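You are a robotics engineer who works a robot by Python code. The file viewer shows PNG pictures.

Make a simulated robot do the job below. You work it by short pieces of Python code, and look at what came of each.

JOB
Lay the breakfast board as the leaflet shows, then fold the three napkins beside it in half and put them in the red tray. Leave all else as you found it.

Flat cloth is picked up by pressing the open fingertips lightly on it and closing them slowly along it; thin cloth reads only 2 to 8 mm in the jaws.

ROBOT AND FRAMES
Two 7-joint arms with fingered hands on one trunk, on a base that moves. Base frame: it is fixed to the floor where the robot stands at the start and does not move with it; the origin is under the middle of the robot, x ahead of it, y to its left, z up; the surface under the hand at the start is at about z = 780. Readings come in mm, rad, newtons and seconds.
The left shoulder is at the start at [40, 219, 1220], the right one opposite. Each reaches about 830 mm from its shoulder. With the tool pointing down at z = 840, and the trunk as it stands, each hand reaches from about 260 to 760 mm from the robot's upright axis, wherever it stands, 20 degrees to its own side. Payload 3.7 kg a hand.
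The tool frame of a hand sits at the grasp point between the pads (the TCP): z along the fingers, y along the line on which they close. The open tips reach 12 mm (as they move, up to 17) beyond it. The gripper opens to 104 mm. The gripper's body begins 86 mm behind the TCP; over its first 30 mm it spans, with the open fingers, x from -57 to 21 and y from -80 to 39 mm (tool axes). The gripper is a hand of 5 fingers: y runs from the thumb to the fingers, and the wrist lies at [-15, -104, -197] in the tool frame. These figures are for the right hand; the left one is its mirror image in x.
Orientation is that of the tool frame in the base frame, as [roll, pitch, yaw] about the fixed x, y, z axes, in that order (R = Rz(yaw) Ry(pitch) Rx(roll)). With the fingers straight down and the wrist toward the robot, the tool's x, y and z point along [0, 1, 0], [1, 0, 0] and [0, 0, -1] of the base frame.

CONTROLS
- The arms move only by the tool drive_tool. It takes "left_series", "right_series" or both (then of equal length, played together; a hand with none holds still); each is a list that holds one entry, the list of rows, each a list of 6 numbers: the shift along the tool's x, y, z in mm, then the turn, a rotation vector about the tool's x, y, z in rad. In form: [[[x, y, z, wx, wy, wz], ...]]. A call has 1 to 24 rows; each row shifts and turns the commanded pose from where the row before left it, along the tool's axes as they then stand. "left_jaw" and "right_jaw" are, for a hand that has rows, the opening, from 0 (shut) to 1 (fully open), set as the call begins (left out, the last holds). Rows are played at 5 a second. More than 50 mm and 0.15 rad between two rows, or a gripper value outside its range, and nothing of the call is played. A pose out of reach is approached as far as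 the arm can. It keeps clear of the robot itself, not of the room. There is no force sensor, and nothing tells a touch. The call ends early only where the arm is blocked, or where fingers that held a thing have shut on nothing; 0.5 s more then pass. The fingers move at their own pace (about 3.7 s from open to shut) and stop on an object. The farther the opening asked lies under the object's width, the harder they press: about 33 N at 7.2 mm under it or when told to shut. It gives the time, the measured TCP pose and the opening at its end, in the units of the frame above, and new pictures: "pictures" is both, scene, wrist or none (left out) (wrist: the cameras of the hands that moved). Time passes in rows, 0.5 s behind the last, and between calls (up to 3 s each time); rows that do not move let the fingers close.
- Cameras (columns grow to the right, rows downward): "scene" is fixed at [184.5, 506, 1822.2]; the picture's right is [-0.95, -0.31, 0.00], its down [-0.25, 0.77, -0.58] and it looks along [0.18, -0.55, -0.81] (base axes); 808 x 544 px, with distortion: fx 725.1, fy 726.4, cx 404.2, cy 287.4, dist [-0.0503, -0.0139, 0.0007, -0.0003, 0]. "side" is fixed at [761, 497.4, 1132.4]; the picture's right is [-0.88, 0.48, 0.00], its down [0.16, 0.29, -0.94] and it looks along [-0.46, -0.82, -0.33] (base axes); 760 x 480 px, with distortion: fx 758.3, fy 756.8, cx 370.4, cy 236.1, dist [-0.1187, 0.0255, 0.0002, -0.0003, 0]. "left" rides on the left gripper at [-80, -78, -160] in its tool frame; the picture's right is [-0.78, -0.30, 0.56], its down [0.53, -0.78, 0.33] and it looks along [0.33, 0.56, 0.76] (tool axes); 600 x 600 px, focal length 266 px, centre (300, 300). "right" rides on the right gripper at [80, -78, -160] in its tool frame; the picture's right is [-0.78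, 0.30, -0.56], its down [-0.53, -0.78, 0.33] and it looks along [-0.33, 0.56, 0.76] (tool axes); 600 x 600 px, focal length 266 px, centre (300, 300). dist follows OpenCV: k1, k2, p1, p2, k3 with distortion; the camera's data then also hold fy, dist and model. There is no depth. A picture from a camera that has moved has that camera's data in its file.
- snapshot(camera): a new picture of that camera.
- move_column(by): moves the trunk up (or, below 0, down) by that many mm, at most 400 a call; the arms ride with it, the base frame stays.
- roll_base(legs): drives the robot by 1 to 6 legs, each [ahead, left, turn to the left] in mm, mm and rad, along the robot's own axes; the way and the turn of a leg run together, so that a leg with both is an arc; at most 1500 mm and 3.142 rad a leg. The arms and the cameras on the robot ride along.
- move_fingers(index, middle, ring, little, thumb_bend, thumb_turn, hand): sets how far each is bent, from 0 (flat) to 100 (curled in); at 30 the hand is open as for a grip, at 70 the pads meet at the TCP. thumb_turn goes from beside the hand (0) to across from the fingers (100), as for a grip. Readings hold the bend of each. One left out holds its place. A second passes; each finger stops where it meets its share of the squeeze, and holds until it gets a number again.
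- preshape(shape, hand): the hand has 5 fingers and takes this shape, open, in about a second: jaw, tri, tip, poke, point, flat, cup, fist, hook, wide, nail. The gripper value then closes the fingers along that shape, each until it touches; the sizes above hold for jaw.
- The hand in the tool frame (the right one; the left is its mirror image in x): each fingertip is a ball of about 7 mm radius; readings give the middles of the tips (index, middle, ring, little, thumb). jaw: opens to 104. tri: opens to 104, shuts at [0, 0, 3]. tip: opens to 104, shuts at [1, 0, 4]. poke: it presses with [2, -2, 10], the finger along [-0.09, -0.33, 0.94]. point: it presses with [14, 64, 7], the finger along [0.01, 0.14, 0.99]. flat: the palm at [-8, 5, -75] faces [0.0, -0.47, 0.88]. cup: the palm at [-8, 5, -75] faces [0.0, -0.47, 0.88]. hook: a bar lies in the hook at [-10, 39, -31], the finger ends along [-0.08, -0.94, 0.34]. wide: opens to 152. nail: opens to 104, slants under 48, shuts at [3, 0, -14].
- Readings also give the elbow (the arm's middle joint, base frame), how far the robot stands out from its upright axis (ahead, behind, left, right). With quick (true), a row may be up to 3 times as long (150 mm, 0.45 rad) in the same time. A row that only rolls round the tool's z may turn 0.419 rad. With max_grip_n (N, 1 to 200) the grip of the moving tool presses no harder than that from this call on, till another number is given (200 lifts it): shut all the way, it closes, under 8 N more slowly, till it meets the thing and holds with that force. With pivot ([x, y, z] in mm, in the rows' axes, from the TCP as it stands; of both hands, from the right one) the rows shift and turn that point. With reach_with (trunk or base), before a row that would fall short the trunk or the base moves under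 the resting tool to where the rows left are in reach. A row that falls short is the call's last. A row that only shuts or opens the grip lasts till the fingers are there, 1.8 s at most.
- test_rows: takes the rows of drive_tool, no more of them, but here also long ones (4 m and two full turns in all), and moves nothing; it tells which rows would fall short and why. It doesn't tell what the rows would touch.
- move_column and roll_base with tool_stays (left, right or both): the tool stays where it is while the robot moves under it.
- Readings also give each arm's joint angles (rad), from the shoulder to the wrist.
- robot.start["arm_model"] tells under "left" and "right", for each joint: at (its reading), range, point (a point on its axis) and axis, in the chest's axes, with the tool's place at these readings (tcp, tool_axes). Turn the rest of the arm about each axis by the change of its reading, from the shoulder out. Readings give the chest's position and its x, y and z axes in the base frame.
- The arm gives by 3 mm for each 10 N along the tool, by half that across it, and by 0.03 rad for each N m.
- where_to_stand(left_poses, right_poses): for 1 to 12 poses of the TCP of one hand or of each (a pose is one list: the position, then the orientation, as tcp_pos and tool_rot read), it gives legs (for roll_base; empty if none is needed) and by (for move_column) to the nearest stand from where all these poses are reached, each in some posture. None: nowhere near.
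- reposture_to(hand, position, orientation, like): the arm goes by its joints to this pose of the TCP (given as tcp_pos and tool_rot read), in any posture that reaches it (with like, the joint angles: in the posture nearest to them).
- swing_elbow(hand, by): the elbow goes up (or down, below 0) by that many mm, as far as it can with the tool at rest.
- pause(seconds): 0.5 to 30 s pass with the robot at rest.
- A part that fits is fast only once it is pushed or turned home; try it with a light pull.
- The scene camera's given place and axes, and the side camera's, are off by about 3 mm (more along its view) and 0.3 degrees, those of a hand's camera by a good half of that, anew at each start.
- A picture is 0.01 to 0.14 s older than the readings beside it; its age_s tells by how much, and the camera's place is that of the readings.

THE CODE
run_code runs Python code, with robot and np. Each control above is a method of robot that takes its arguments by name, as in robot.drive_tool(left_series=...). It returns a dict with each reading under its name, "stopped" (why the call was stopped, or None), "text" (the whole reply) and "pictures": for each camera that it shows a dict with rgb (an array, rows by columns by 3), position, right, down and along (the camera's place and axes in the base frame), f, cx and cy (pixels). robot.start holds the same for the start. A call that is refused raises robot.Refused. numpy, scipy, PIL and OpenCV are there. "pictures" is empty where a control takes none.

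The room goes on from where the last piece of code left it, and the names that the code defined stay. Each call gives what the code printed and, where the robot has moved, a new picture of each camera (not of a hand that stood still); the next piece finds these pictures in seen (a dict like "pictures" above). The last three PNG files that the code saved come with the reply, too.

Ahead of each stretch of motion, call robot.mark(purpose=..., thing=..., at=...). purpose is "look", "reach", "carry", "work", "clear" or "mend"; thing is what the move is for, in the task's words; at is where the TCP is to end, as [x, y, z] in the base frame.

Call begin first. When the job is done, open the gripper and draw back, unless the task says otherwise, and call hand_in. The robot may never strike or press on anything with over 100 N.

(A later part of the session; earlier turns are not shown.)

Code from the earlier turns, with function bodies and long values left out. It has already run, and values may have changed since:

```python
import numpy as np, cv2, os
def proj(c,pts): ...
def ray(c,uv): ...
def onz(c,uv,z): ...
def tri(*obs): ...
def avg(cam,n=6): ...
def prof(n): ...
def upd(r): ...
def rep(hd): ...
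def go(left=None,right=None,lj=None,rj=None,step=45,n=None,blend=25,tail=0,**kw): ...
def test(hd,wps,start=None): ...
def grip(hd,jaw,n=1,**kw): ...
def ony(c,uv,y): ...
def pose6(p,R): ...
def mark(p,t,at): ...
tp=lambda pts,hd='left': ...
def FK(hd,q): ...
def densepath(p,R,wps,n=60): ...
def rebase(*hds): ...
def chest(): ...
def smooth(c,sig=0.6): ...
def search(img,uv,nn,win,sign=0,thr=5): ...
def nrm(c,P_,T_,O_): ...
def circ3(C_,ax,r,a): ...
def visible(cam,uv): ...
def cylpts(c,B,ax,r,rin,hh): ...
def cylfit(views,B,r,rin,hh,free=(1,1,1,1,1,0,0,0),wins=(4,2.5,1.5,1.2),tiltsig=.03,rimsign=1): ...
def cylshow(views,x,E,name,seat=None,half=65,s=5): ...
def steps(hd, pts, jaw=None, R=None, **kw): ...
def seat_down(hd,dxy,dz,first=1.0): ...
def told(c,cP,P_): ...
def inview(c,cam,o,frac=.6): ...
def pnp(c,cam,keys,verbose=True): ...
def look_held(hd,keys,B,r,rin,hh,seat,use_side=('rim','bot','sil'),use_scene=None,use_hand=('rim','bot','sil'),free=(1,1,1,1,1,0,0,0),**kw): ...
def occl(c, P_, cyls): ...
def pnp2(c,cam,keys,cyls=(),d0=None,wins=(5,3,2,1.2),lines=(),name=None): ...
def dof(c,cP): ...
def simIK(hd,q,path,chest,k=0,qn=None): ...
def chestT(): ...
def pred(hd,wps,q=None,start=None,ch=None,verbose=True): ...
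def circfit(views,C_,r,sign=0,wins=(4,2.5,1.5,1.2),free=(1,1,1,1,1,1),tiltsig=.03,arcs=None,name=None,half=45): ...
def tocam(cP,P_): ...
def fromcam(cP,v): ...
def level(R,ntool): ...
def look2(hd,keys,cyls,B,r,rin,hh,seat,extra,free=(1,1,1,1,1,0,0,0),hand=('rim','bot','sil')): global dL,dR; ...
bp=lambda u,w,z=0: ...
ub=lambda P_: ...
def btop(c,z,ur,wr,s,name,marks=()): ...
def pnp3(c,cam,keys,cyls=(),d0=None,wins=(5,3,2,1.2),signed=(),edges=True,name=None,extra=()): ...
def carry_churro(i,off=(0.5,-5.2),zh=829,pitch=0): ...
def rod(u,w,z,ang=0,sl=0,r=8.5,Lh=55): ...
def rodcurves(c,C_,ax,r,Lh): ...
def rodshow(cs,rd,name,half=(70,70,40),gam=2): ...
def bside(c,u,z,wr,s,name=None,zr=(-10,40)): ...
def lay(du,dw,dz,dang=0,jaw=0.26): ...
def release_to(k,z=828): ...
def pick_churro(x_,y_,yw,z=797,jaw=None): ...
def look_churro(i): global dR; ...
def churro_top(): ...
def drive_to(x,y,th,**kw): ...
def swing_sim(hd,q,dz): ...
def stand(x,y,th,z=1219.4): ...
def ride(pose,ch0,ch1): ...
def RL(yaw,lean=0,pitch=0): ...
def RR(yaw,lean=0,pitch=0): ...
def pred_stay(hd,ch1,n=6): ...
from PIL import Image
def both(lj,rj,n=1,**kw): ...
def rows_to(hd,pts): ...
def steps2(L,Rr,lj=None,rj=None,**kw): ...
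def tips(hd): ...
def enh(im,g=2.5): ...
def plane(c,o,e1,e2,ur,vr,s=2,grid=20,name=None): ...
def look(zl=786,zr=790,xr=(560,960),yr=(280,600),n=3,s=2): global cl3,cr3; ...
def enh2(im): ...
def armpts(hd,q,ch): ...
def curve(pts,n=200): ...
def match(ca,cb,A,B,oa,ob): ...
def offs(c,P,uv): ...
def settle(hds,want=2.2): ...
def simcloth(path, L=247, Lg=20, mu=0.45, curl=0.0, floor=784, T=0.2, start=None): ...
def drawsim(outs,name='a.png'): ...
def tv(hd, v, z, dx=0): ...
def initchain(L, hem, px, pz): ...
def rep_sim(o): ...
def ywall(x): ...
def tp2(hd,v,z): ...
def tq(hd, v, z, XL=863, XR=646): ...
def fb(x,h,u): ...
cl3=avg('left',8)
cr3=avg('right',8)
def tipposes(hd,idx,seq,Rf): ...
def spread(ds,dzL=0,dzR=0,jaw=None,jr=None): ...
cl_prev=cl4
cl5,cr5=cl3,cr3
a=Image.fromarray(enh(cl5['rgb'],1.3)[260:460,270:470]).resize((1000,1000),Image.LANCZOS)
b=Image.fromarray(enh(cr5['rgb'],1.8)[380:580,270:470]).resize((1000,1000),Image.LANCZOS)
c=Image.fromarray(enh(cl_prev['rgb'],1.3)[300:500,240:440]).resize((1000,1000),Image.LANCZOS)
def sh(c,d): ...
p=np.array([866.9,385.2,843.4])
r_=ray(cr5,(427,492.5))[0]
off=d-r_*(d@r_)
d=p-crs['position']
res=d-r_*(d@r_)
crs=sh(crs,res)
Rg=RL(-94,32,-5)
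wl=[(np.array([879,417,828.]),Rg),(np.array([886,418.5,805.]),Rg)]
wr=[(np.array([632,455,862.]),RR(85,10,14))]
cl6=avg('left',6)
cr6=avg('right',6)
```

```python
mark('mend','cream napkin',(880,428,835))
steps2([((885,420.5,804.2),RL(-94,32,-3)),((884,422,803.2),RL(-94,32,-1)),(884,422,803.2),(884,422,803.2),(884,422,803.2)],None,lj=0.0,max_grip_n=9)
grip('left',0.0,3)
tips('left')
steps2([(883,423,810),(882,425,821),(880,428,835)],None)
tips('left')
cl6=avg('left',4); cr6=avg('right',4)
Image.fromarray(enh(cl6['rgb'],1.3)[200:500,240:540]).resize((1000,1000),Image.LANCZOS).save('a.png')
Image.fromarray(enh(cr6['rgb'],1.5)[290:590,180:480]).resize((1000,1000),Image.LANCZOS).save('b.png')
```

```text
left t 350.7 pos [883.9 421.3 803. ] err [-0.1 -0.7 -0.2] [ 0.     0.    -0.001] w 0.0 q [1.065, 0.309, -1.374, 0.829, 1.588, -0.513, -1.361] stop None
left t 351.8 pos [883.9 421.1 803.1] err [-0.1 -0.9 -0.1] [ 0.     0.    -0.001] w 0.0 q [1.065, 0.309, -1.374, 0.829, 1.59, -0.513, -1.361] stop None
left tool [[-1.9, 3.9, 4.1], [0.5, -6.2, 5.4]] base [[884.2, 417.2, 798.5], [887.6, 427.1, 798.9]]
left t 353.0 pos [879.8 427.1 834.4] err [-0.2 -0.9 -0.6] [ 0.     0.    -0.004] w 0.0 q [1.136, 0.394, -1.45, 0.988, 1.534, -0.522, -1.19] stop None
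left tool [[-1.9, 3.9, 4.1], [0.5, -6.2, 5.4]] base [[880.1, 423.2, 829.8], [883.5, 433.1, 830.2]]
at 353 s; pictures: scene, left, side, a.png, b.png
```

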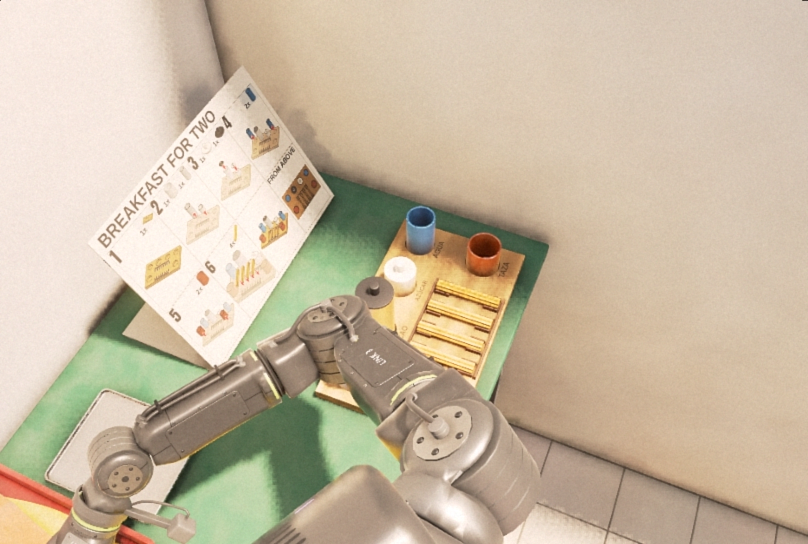

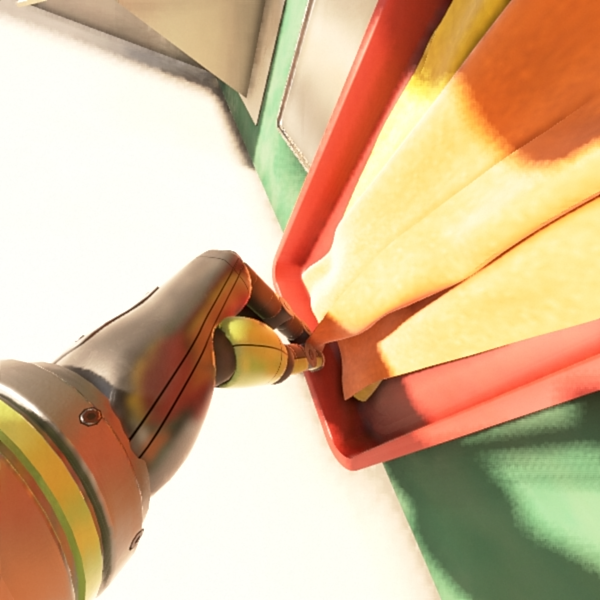

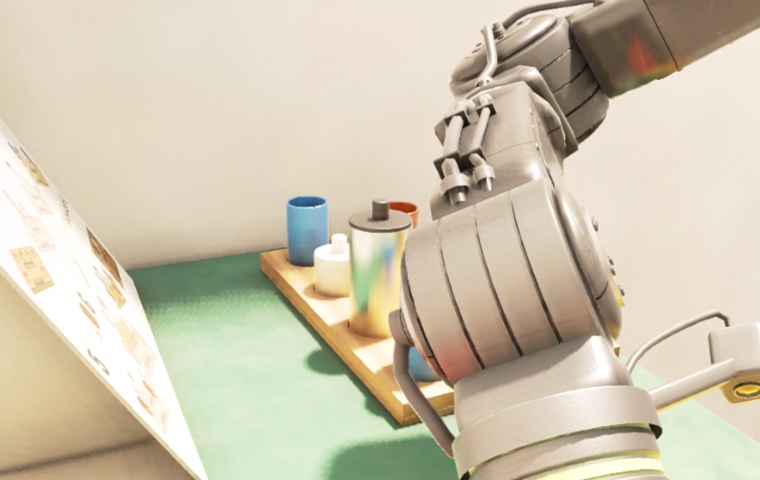

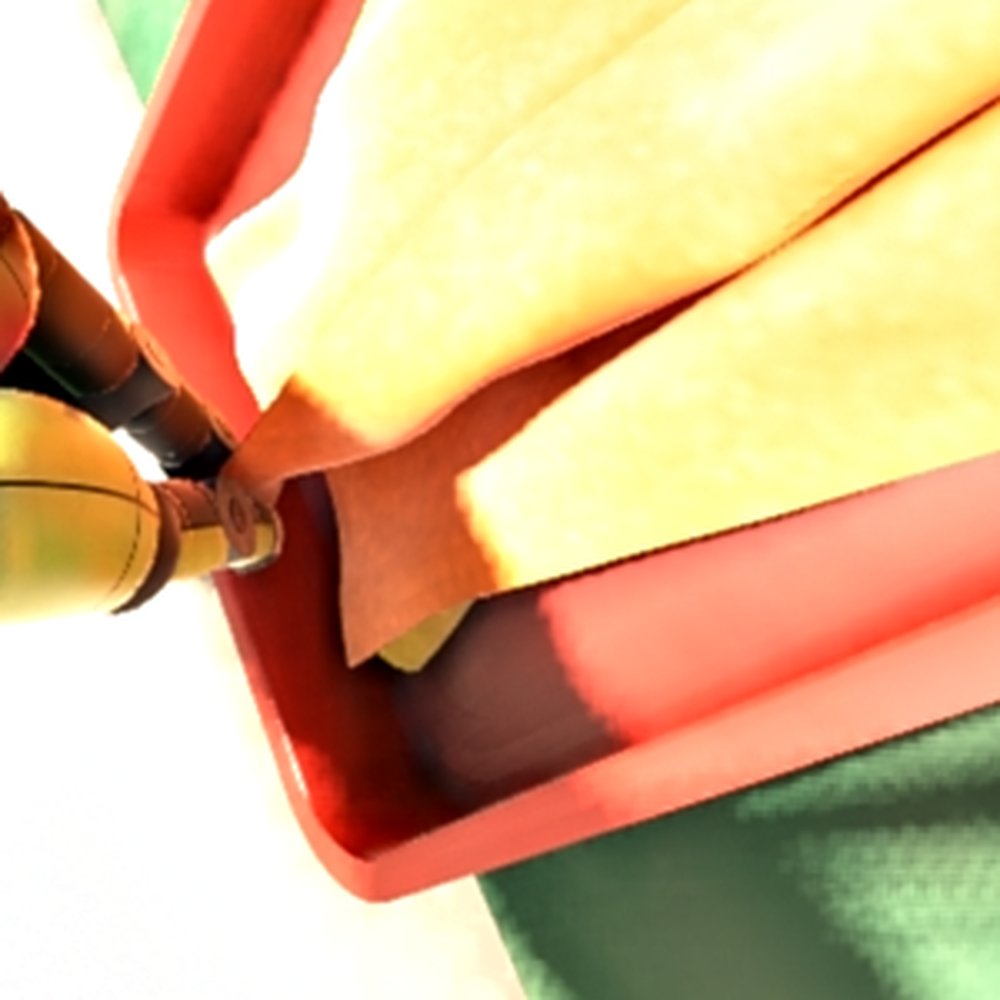

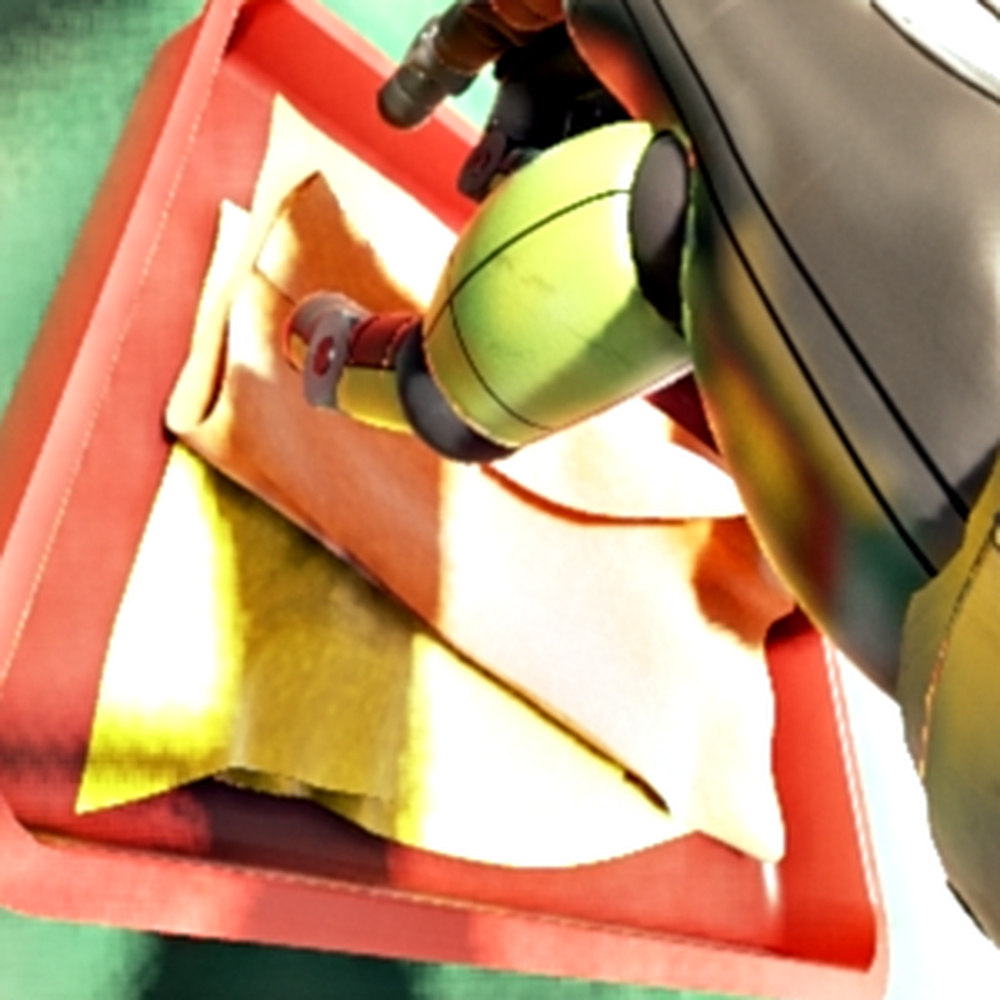

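```python
wl=[(np.array([862,455,905.]),RL(-94,22,-1))]
wr=[(np.array([655,470,852.]),RR(85,10,18))]
pred('left',wl); pred('right',wr)
mark('mend','cream napkin',wl[-1][0])
go(left=wl,right=wr,n=7)
tips('left')
look(794,799,n=4)
Image.fromarray(enh(cr3['rgb'],1.5)[290:590,180:480]).resize((1000,1000),Image.LANCZOS).save('a.png')
```

```text
[862. 455. 905.] q [ 1.26  0.5  -1.42  1.12  1.64 -0.78 -1.09] elb [ 599.  761. 1135.] ey 728.0 761.0 ez 1093.0 margin j2 0.79 res 0.0
[655. 470. 852.] q [ 0.9   0.4  -1.32  1.52  1.6  -0.69 -1.  ] elb [ 414.  107. 1038.] ey 86.0 107.0 ez 1038.0 margin j2 0.80 res 0.0
left t 354.9 pos [861.8 454.4 904.6] err [-0.2 -0.6 -0.4] [-0.    -0.    -0.003] w 0.0 q [1.253, 0.506, -1.4, 1.129, 1.623, -0.796, -1.084] stop None
right t 354.9 pos [656.  469.9 852.1] err [ 1.  -0.1  0.1] [-0.    -0.     0.002] w 41.5 q [0.902, 0.4, -1.311, 1.522, 1.599, -0.696, -1.002] stop None
left tool [[-1.9, 3.9, 4.1], [0.5, -6.2, 5.4]] base [[861.3, 450.6, 900.0], [864.7, 460.5, 899.9]]
at 355 s; pictures: scene, right, left, side, b.png, a.png
```

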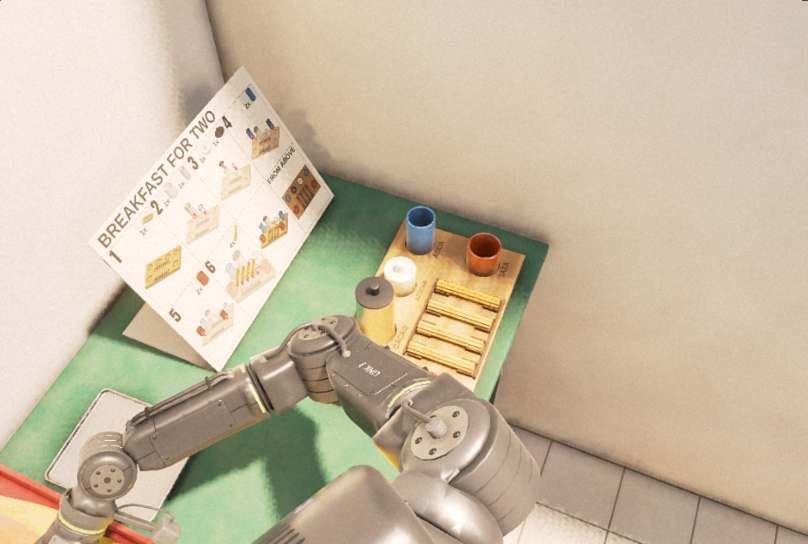

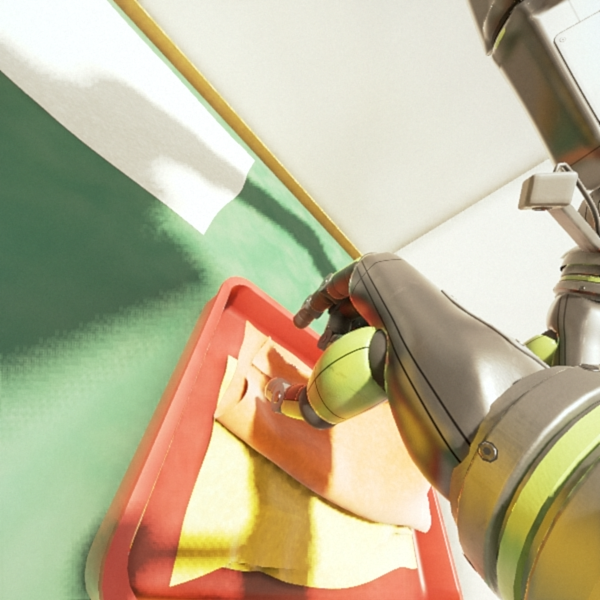

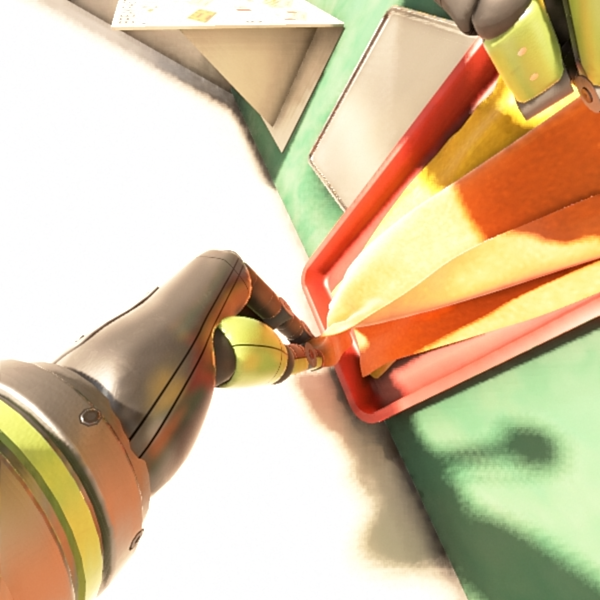

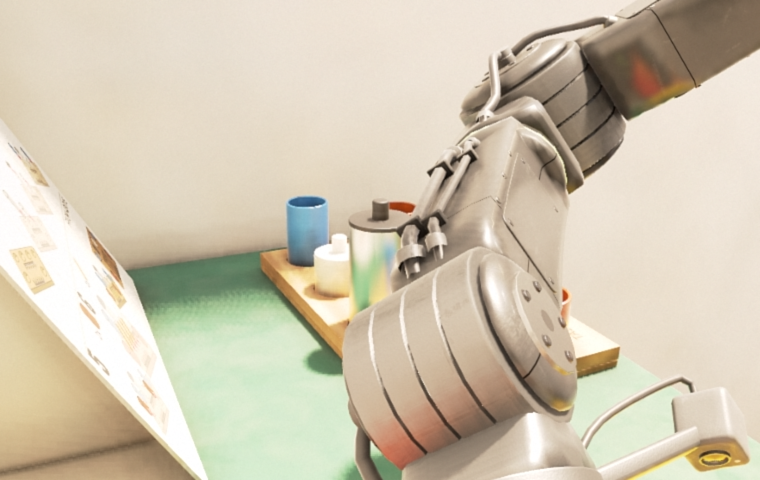

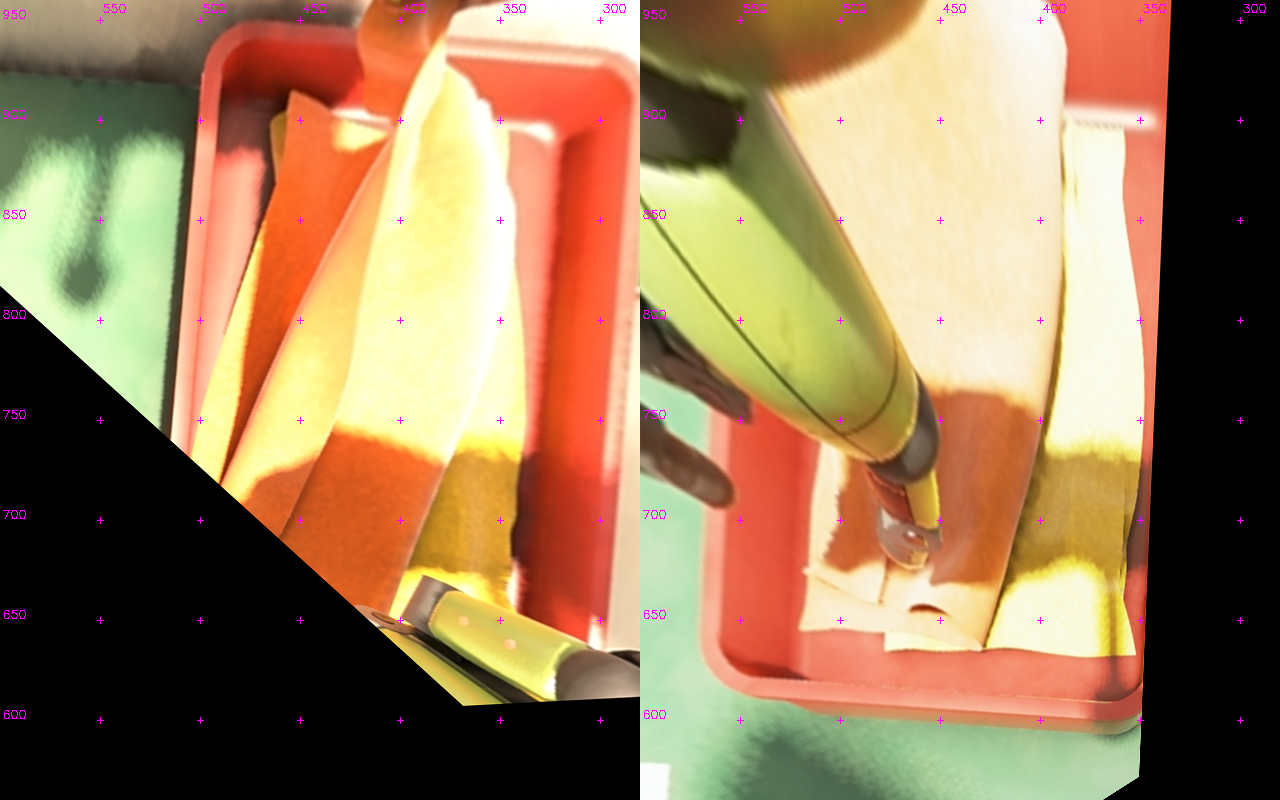

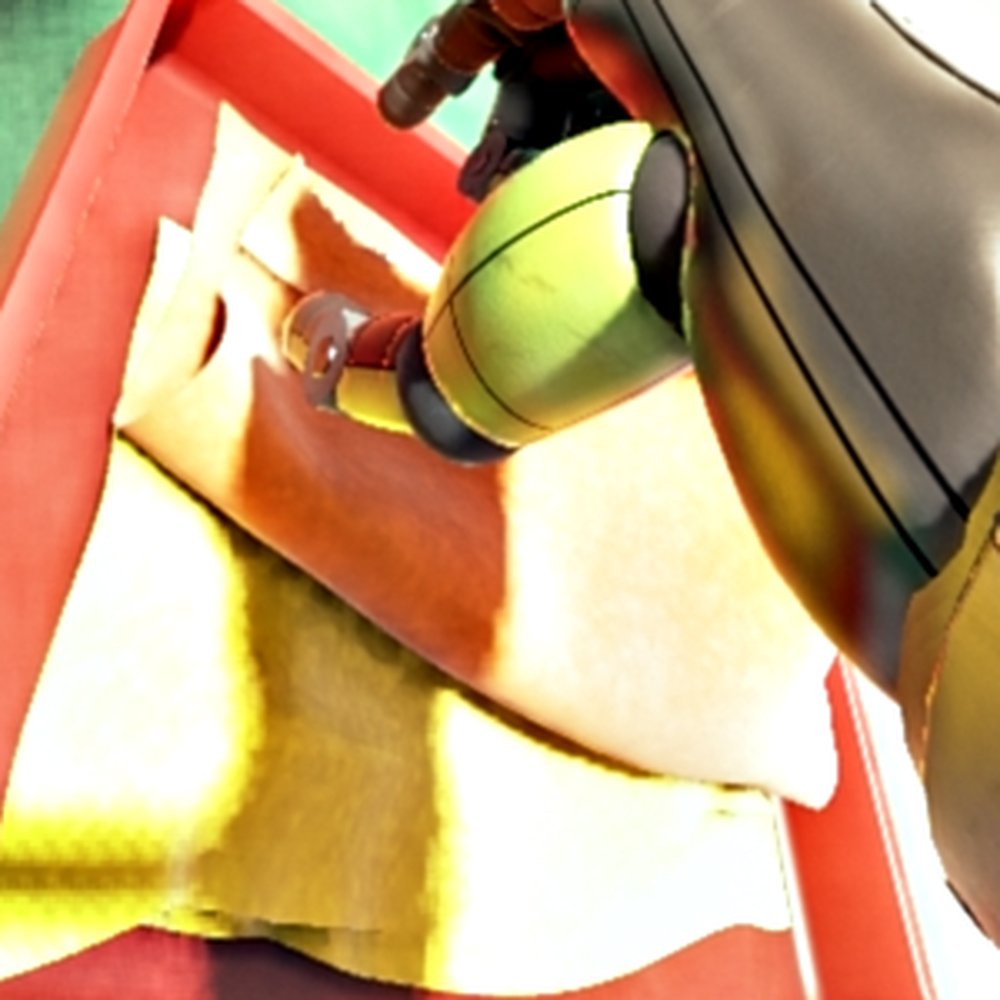

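```python
wr=[(np.array([700,436,856.]),RR(85,10,14))]
pred('right',wr)
mark('mend','cream napkin',wr[-1][0])
go(right=wr,n=4)
tips('right')
look(794,799,n=6)
cl7,cr7=cl3,cr3
Image.fromarray(enh(cr3['rgb'],1.8)[220:480,180:440]).resize((1040,1040),Image.LANCZOS).save('a.png')
Image.fromarray(enh(cl3['rgb'],1.5)[100:400,300:600]).resize((1200,1200),Image.LANCZOS).save('c.png')
```

```text
[700. 436. 856.] q [ 0.97  0.36 -1.28  1.34  1.69 -0.81 -1.12] elb [ 433.  116. 1053.] ey 108.0 116.0 ez 1037.0 margin j2 0.76 res 0.0
right t 356.3 pos [700.  436.6 856.8] err [0.  0.6 0.8] [ 0.005 -0.002  0.003] w 41.5 q [0.967, 0.358, -1.264, 1.347, 1.677, -0.819, -1.121] stop None
right tool [[-0.1, 27.9, 4.0], [-0.2, -29.6, 3.3]] base [[703.1, 464.4, 859.9], [698.4, 408.7, 846.4]]
at 356 s; pictures: scene, right, side, b.png, a.png, c.png
```

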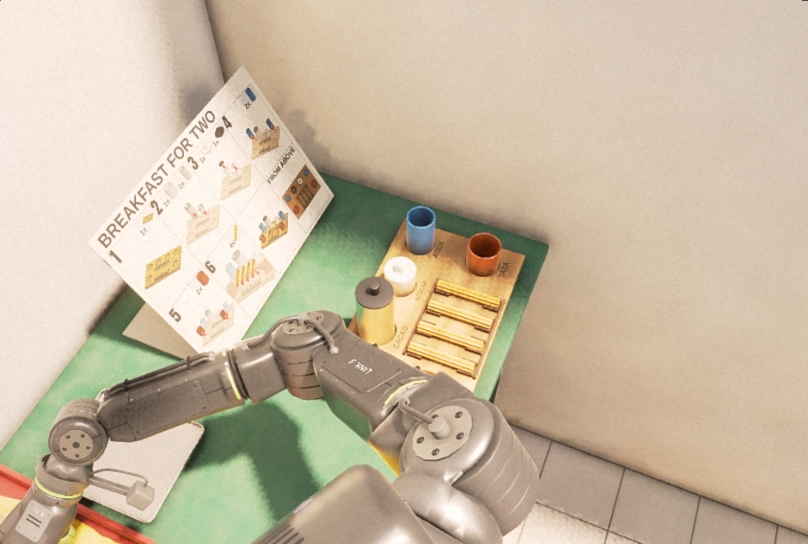

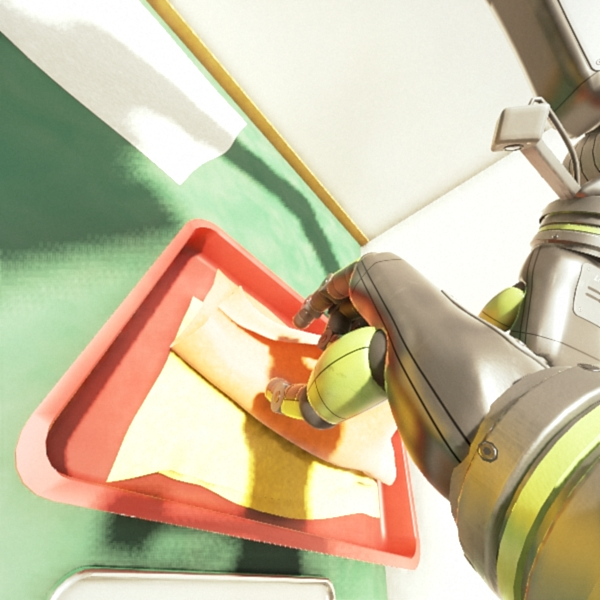

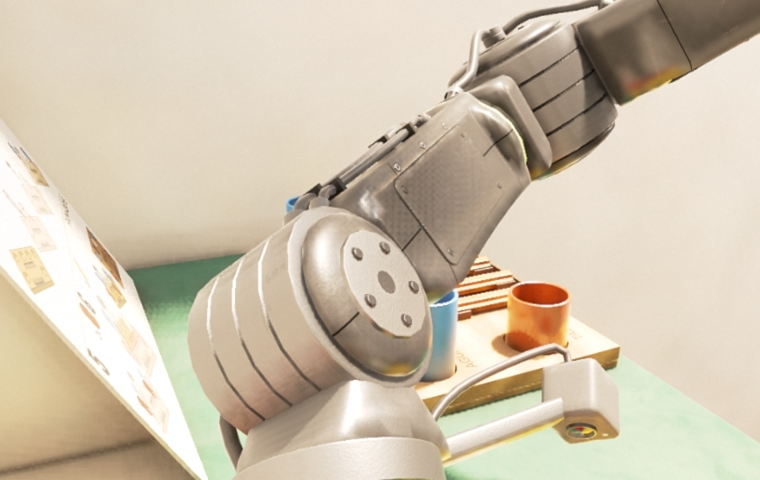

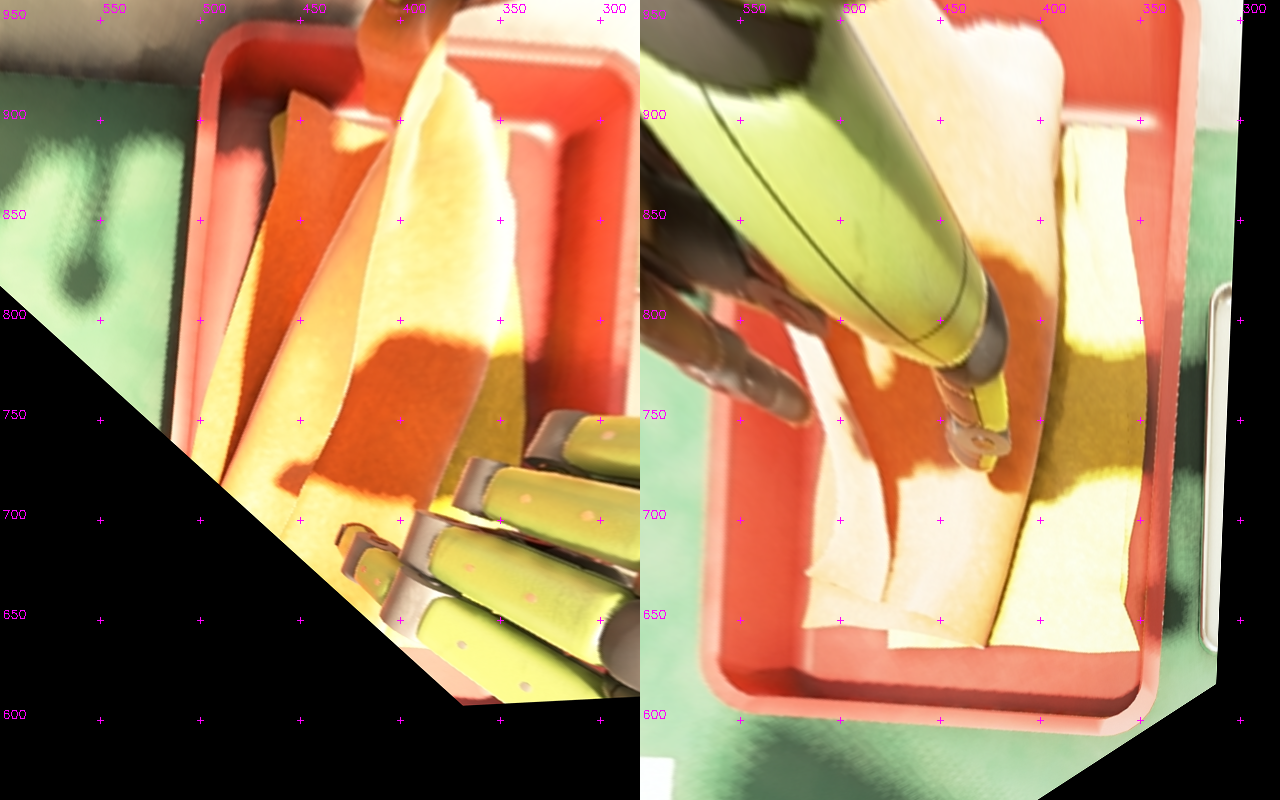

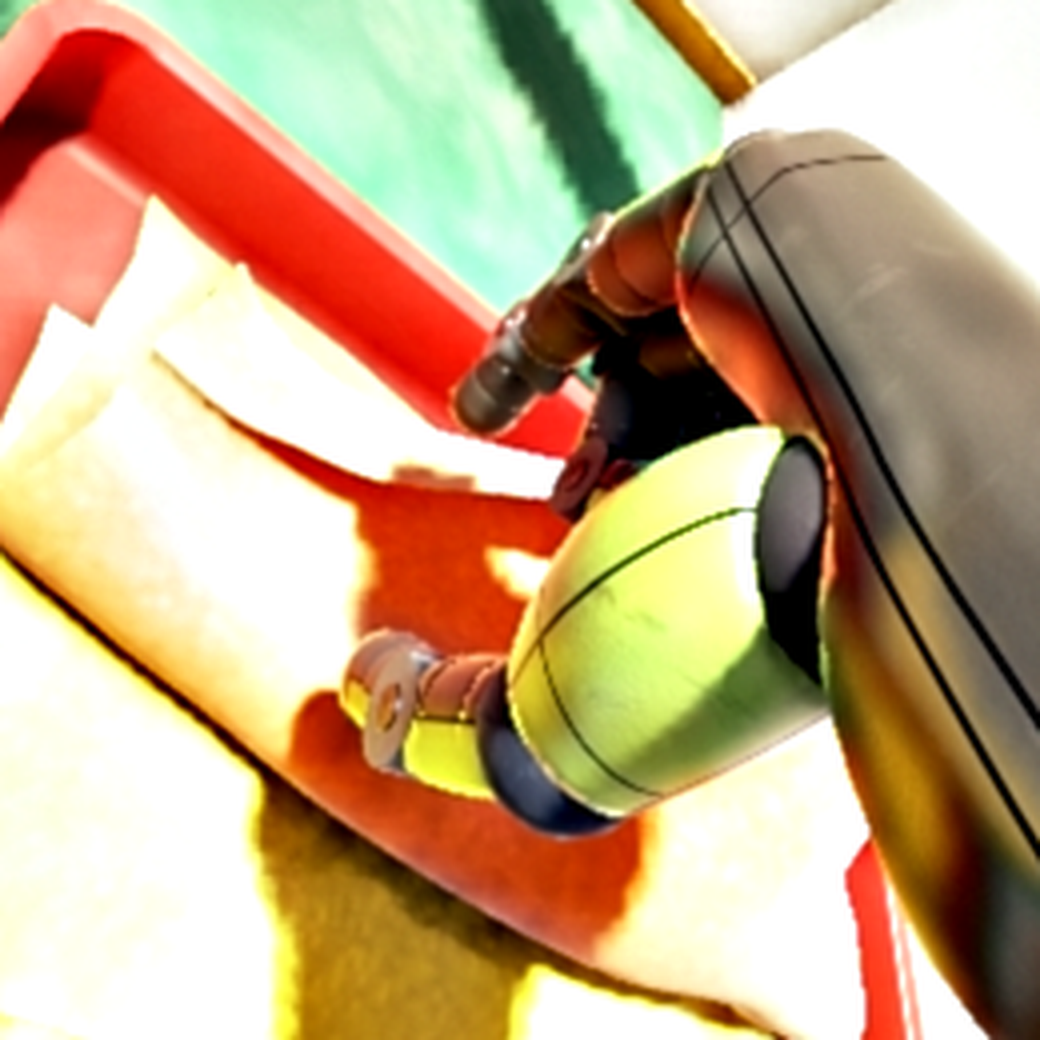

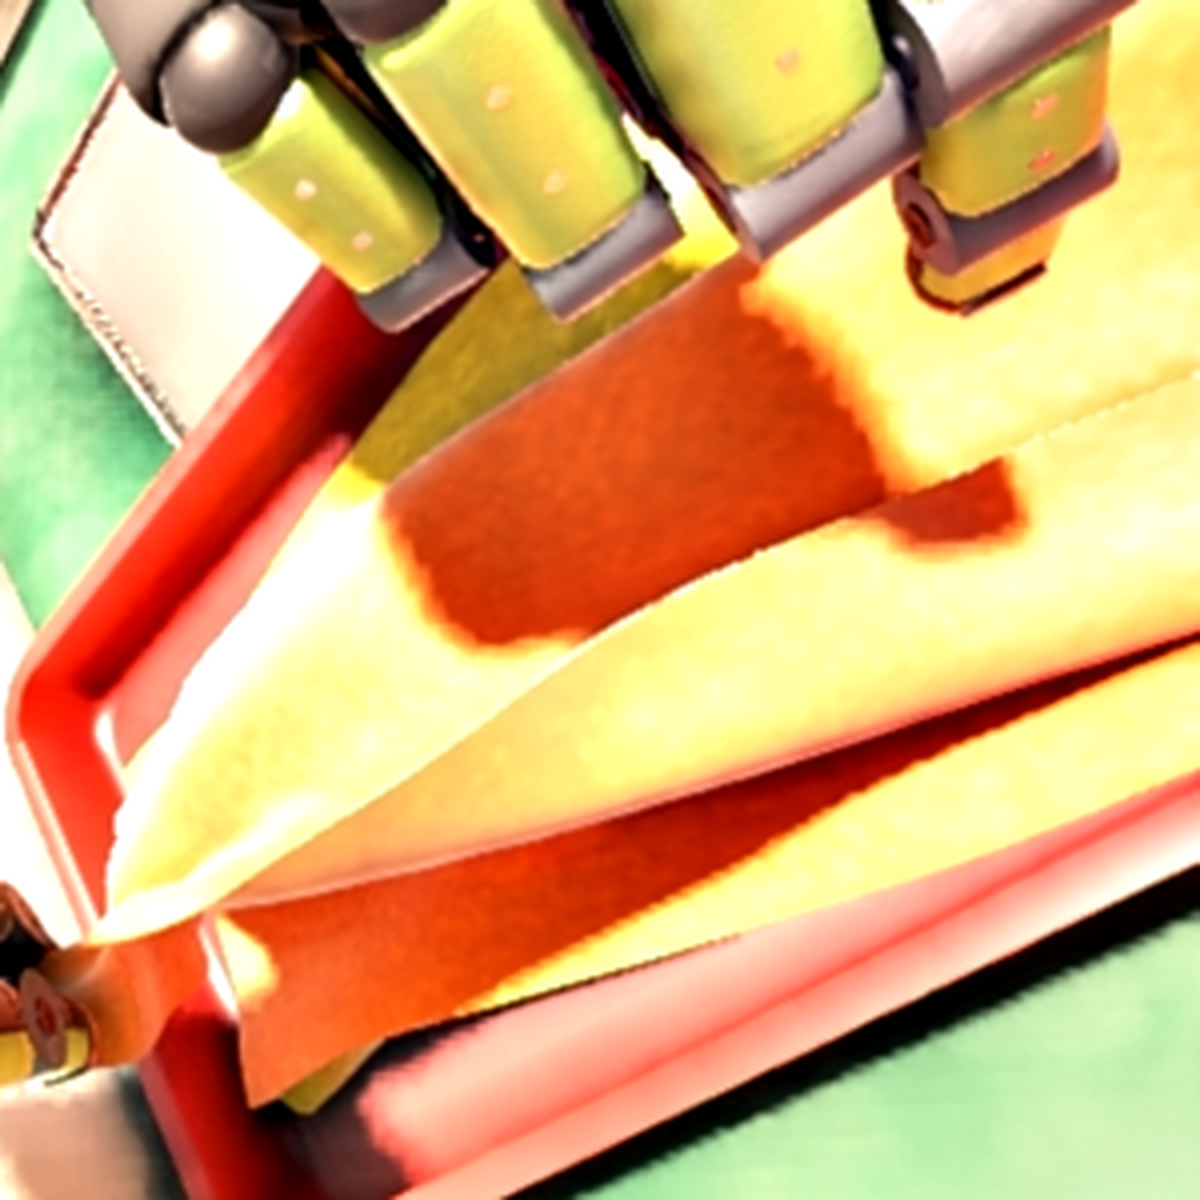

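```python
p=np.array([703.1,464.4,859.9]); r_=ray(cl7,(300+962/4,100+272/4))[0]
cls=sh(cl7,np.array([5,14,6.])); d=p-cls['position']; res=d-r_*(d@r_); print('resid',res); cls=sh(cls,res)
def cstereo(c1,P1,c2,P2):
    P2=np.array(P2,float); t=np.linspace(0,len(P2)-1,400); Q=np.c_[np.interp(t,range(len(P2)),P2[:,0]),np.interp(t,range(len(P2)),P2[:,1])]
    for uv in P1:
        zs=np.arange(785,900,0.25); X=np.array([onz(c1,uv,z)[0] for z in zs]); U=proj(c2,X)
        D=np.linalg.norm(U[:,None]-Q[None],axis=2).min(1); i=D.argmin(); print(np.round(uv),X[i].round(1),D[i].round(1))
hl=[(300+a/4,100+b/4) for a,b in [(1500,262),(1200,372),(1020,442),(880,500),(750,555),(590,640),(450,735),(300,835),(230,890)]]
hr=[(180+a/4,220+b/4) for a,b in [(155,355),(205,397),(260,432),(330,470),(390,484),(470,492),(550,500)]]
cstereo(cr7,hr,cls,hl)
fl=[(300+a/4,100+b/4) for a,b in [(1600,530),(1200,640),(1000,695),(800,755),(600,812),(400,865),(230,895)]]
fr=[(180+a/4,220+b/4) for a,b in [(245,265),(310,335),(380,395),(440,430),(550,462)]]
print('second fold'); cstereo(cr7,fr,cls,fl)
ml=[(300+a/4,100+b/4) for a,b in [(1000,135),(740,265),(560,372),(390,488),(200,670)]]
mr=[(180+a/4,220+b/4) for a,b in [(0,545),(130,655),(265,768),(430,880),(590,960)]]
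print('main fold'); cstereo(cr7,mr,cls,ml)
# shadow of the right index tip on the flap / thumb tip on the top layer
print('idx shadow',tri((cls,(300+985/4,100+505/4)),(cr7,(180+415/4,220+472/4))))
```

```text
resid [-5.04983576 -2.00629027  1.8953799 ]
[219. 309.] [663.6 484.5 791.8] 5.9
[231. 319.] [676.4 478.7 795.5] 0.8
[245. 328.] [689.1 473.8 801. ] 0.4
[262. 338.] [704.7 468.9 808.5] 0.2
[278. 341.] [715.5 467.4 817.2] 0.3
[298. 343.] [728.3 466.8 830.2] 0.3
[318. 345.] [740.8 466.1 843.2] 0.4
second fold
[241. 286.] [676.3 520.4 796. ] 39.1
[258. 304.] [698.8 511.7 797.2] 0.7
[275. 319.] [719.9 502.6 802.8] 0.4
[290. 328.] [735.  496.8 810.5] 0.4
[318. 336.] [757.2 491.3 829. ] 0.2
main fold
[180. 356.] [650.  432.1 785. ] 63.7
[212. 384.] [676.3 417.2 796.5] 0.2
[246. 412.] [705.8 404.  804.2] 0.2
[288. 440.] [743.  392.1 813. ] 0.2
[328. 460.] [781.  384.8 822.5] 0.1
idx shadow (array([720.2, 473.5, 818.8]), [2.3, 1.1])
at 356 s; pictures: none, as the robot has not moved
```

```python
sl=[(300+a/4,100+b/4) for a,b in [(905,520),(880,490),(860,420),(820,350),(780,315),(745,285)]]
sr=[(180+a/4,220+b/4) for a,b in [(355,505),(365,550),(362,600),(358,630)]]
cstereo(cr7,sr,cls,sl)
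tt=np.array([698.4,408.7,846.4])
for t in (25,30,35,40,45): print(t,(tt+t*np.array([0.416,0.22,-1])).round(),((proj(cr7,tt+t*np.array([0.416,0.22,-1]))[0]-[180,220])*4).round())
```

```text
[269. 346.] [718.5 469.2 801.8] 21.4
[271. 358.] [725.3 461.1 799.5] 1.9
[270. 370.] [715.7 440.  813.2] 0.1
[270. 378.] [713.  431.2 816.8] 0.1
25 [709. 414. 821.] [346. 700.]
30 [711. 415. 816.] [337. 704.]
35 [713. 416. 811.] [329. 708.]
40 [715. 418. 806.] [321. 711.]
45 [717. 419. 801.] [314. 715.]
at 356 s; pictures: none, as the robot has not moved
```

```python
def thumbpose(p,s,R): return (np.array(p,float)-R@np.array([0,-s/2-0.8,3.]),R)
Rp=RR(85,17,29)
A=thumbpose((730,444,831),45,Rp); B=thumbpose((729,468,819),45,Rp)
C_=thumbpose((715,476,813.5),34,Rp); D=thumbpose((701,483,810),30,Rp); E=thumbpose((689,487,808),30,Rp)
pred('right',[A,B,C_,D,E])
for nm,v in (('cam',[80,-78,-160]),('little',[-53,20,-45]),('body',[-57,39,-86]),('wrist',[-15,-104,-197])): print(nm,(B[0]+Rp@v).round())
mark('mend','cream napkin',E[0])
go(right=[A,B],rj=0.3,n=6,blend=8)
tips('right')
cr8=avg('right',3); cl8=avg('left',3)
Image.fromarray(enh(cr8['rgb'],1.6)[240:500,160:420]).resize((1040,1040),Image.LANCZOS).save('a.png')
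Image.fromarray(enh(cl8['rgb'],1.4)[100:400,300:600]).resize((900,900),Image.LANCZOS).save('c.png')
```

```text
[731. 463. 845.] q [ 0.79  0.26 -1.06  1.16  1.89 -0.74 -1.56] elb [ 413.  151. 1007.] ey 116.0 151.0 ez 1007.0 margin j2 0.66 res 0.0
[730. 487. 833.] q [ 0.77  0.2  -1.08  1.12  1.87 -0.71 -1.58] elb [ 417.  168. 1001.] ey 151.0 168.0 ez 1001.0 margin j2 0.60 res 0.0
[715. 490. 825.] q [ 0.74  0.22 -1.09  1.17  1.86 -0.68 -1.56] elb [407. 163. 995.] ey 163.0 168.0 ez 995.0 margin j2 0.60 res 0.0
[701. 495. 820.] q [ 0.72  0.24 -1.11  1.23  1.83 -0.64 -1.53] elb [399. 158. 990.] ey 158.0 163.0 ez 990.0 margin j2 0.62 res 0.0
[689. 499. 818.] q [ 0.7   0.26 -1.13  1.28  1.81 -0.61 -1.5 ] elb [393. 153. 987.] ey 153.0 158.0 ez 987.0 margin j2 0.64 res 0.0
cam [596. 367. 908.]
little [766. 473. 894.]
body [758. 471. 938.]
wrist [671. 307. 951.]
right t 358.1 pos [729.6 487.5 833. ] err [-0.2  0.5  0.2] [-0.003  0.001  0.005] w 29.5 q [0.78, 0.199, -1.086, 1.121, 1.874, -0.707, -1.571] stop None
right tool [[0.3, 22.6, 4.1], [0.1, -23.2, 3.5]] base [[732.3, 509.1, 840.4], [729.0, 468.8, 818.9]]
at 358 s; pictures: scene, right, side, a.png, c.png
```

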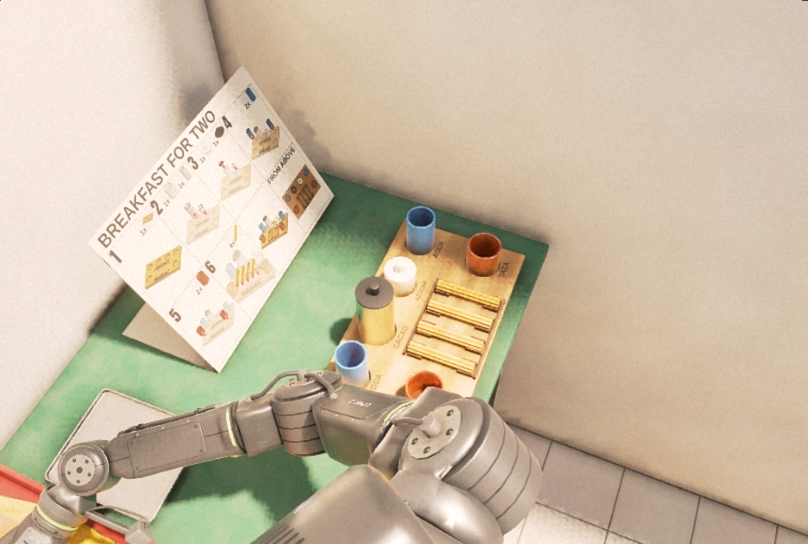

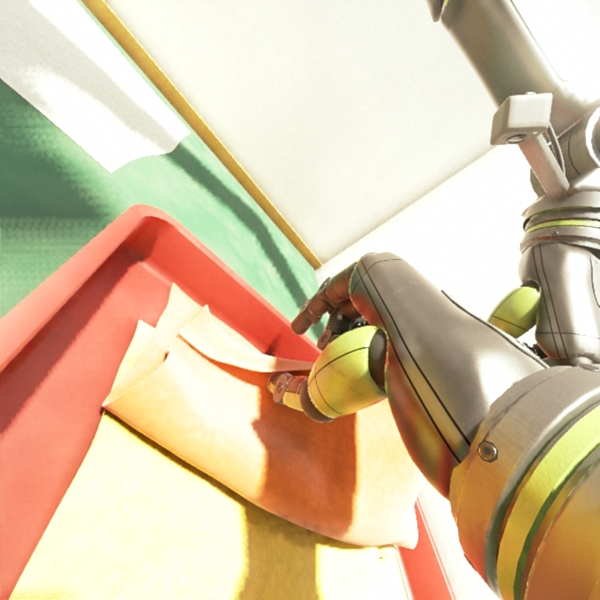

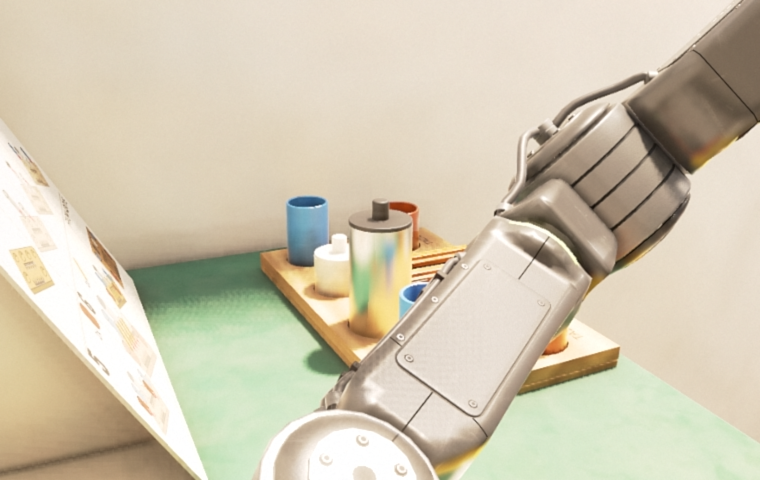

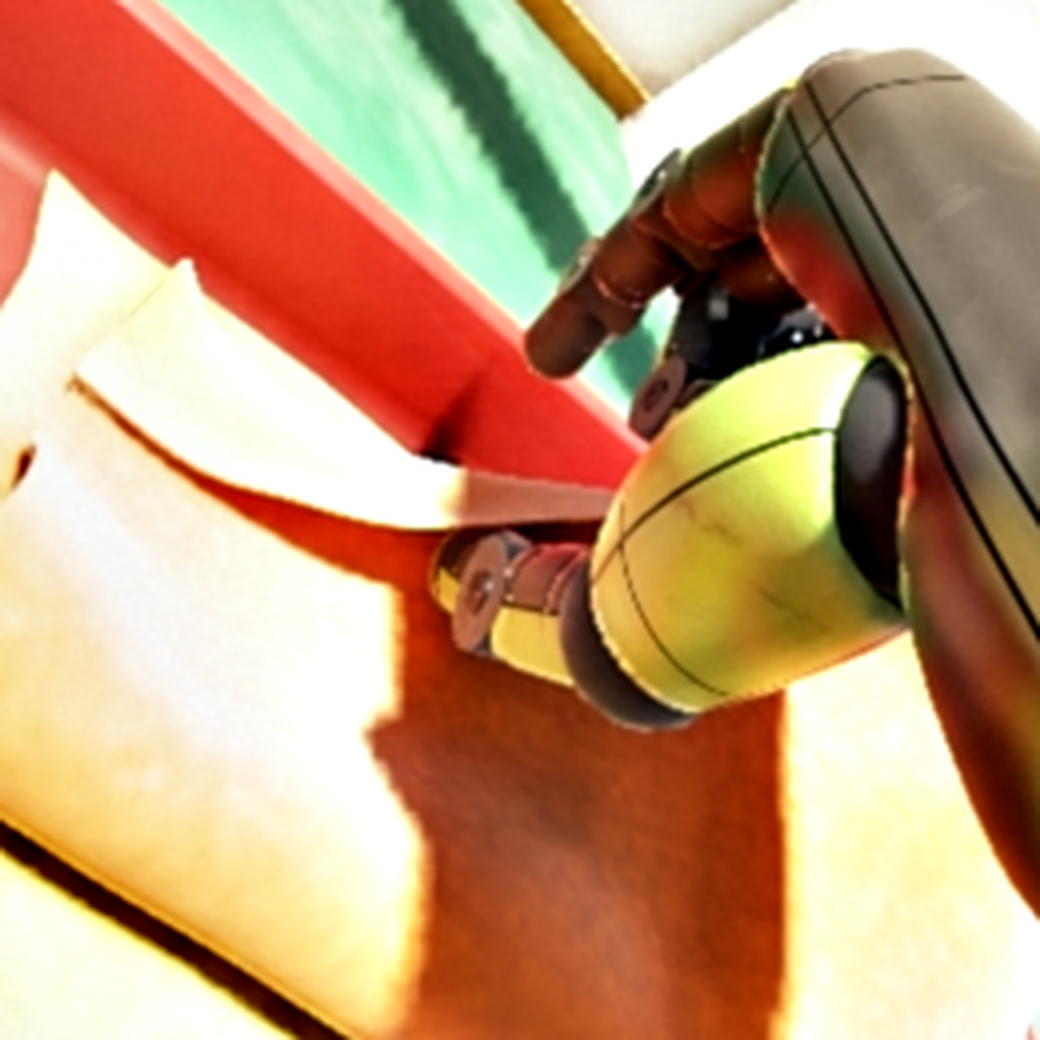

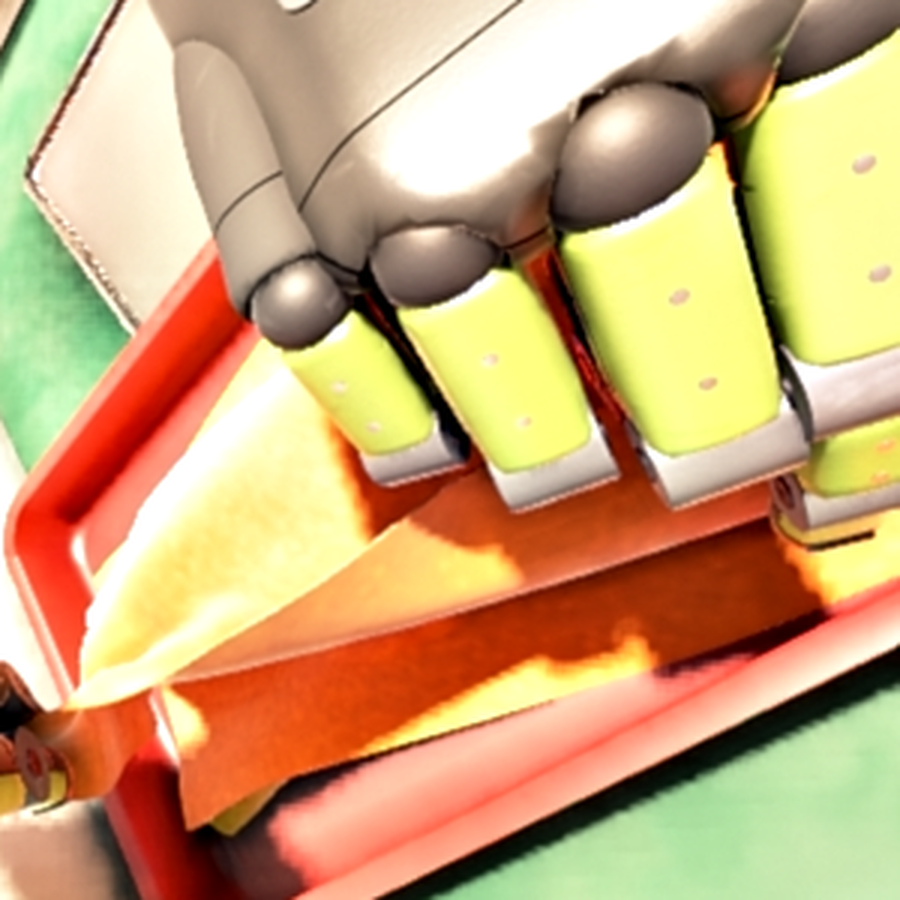

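```python
B2=thumbpose((724,474,817),40,Rp)
steps2(None,[B2,C_,D,E],rj=0.16)
tips('right')
cr8=avg('right',3)
Image.fromarray(enh(cr8['rgb'],1.6)[240:500,160:420]).resize((1040,1040),Image.LANCZOS).save('a.png')
```

```text
right t 359.3 pos [689.4 499.5 818.4] err [0.2 0.  0.2] [-0.004  0.     0.002] w 15.2 q [0.716, 0.269, -1.155, 1.285, 1.815, -0.599, -1.491] stop None
right tool [[0.5, 10.9, 2.8], [1.3, -11.9, 1.9]] base [[690.7, 510.3, 821.2], [687.9, 490.2, 810.7]]
at 359 s; pictures: scene, right, side, a.png
```

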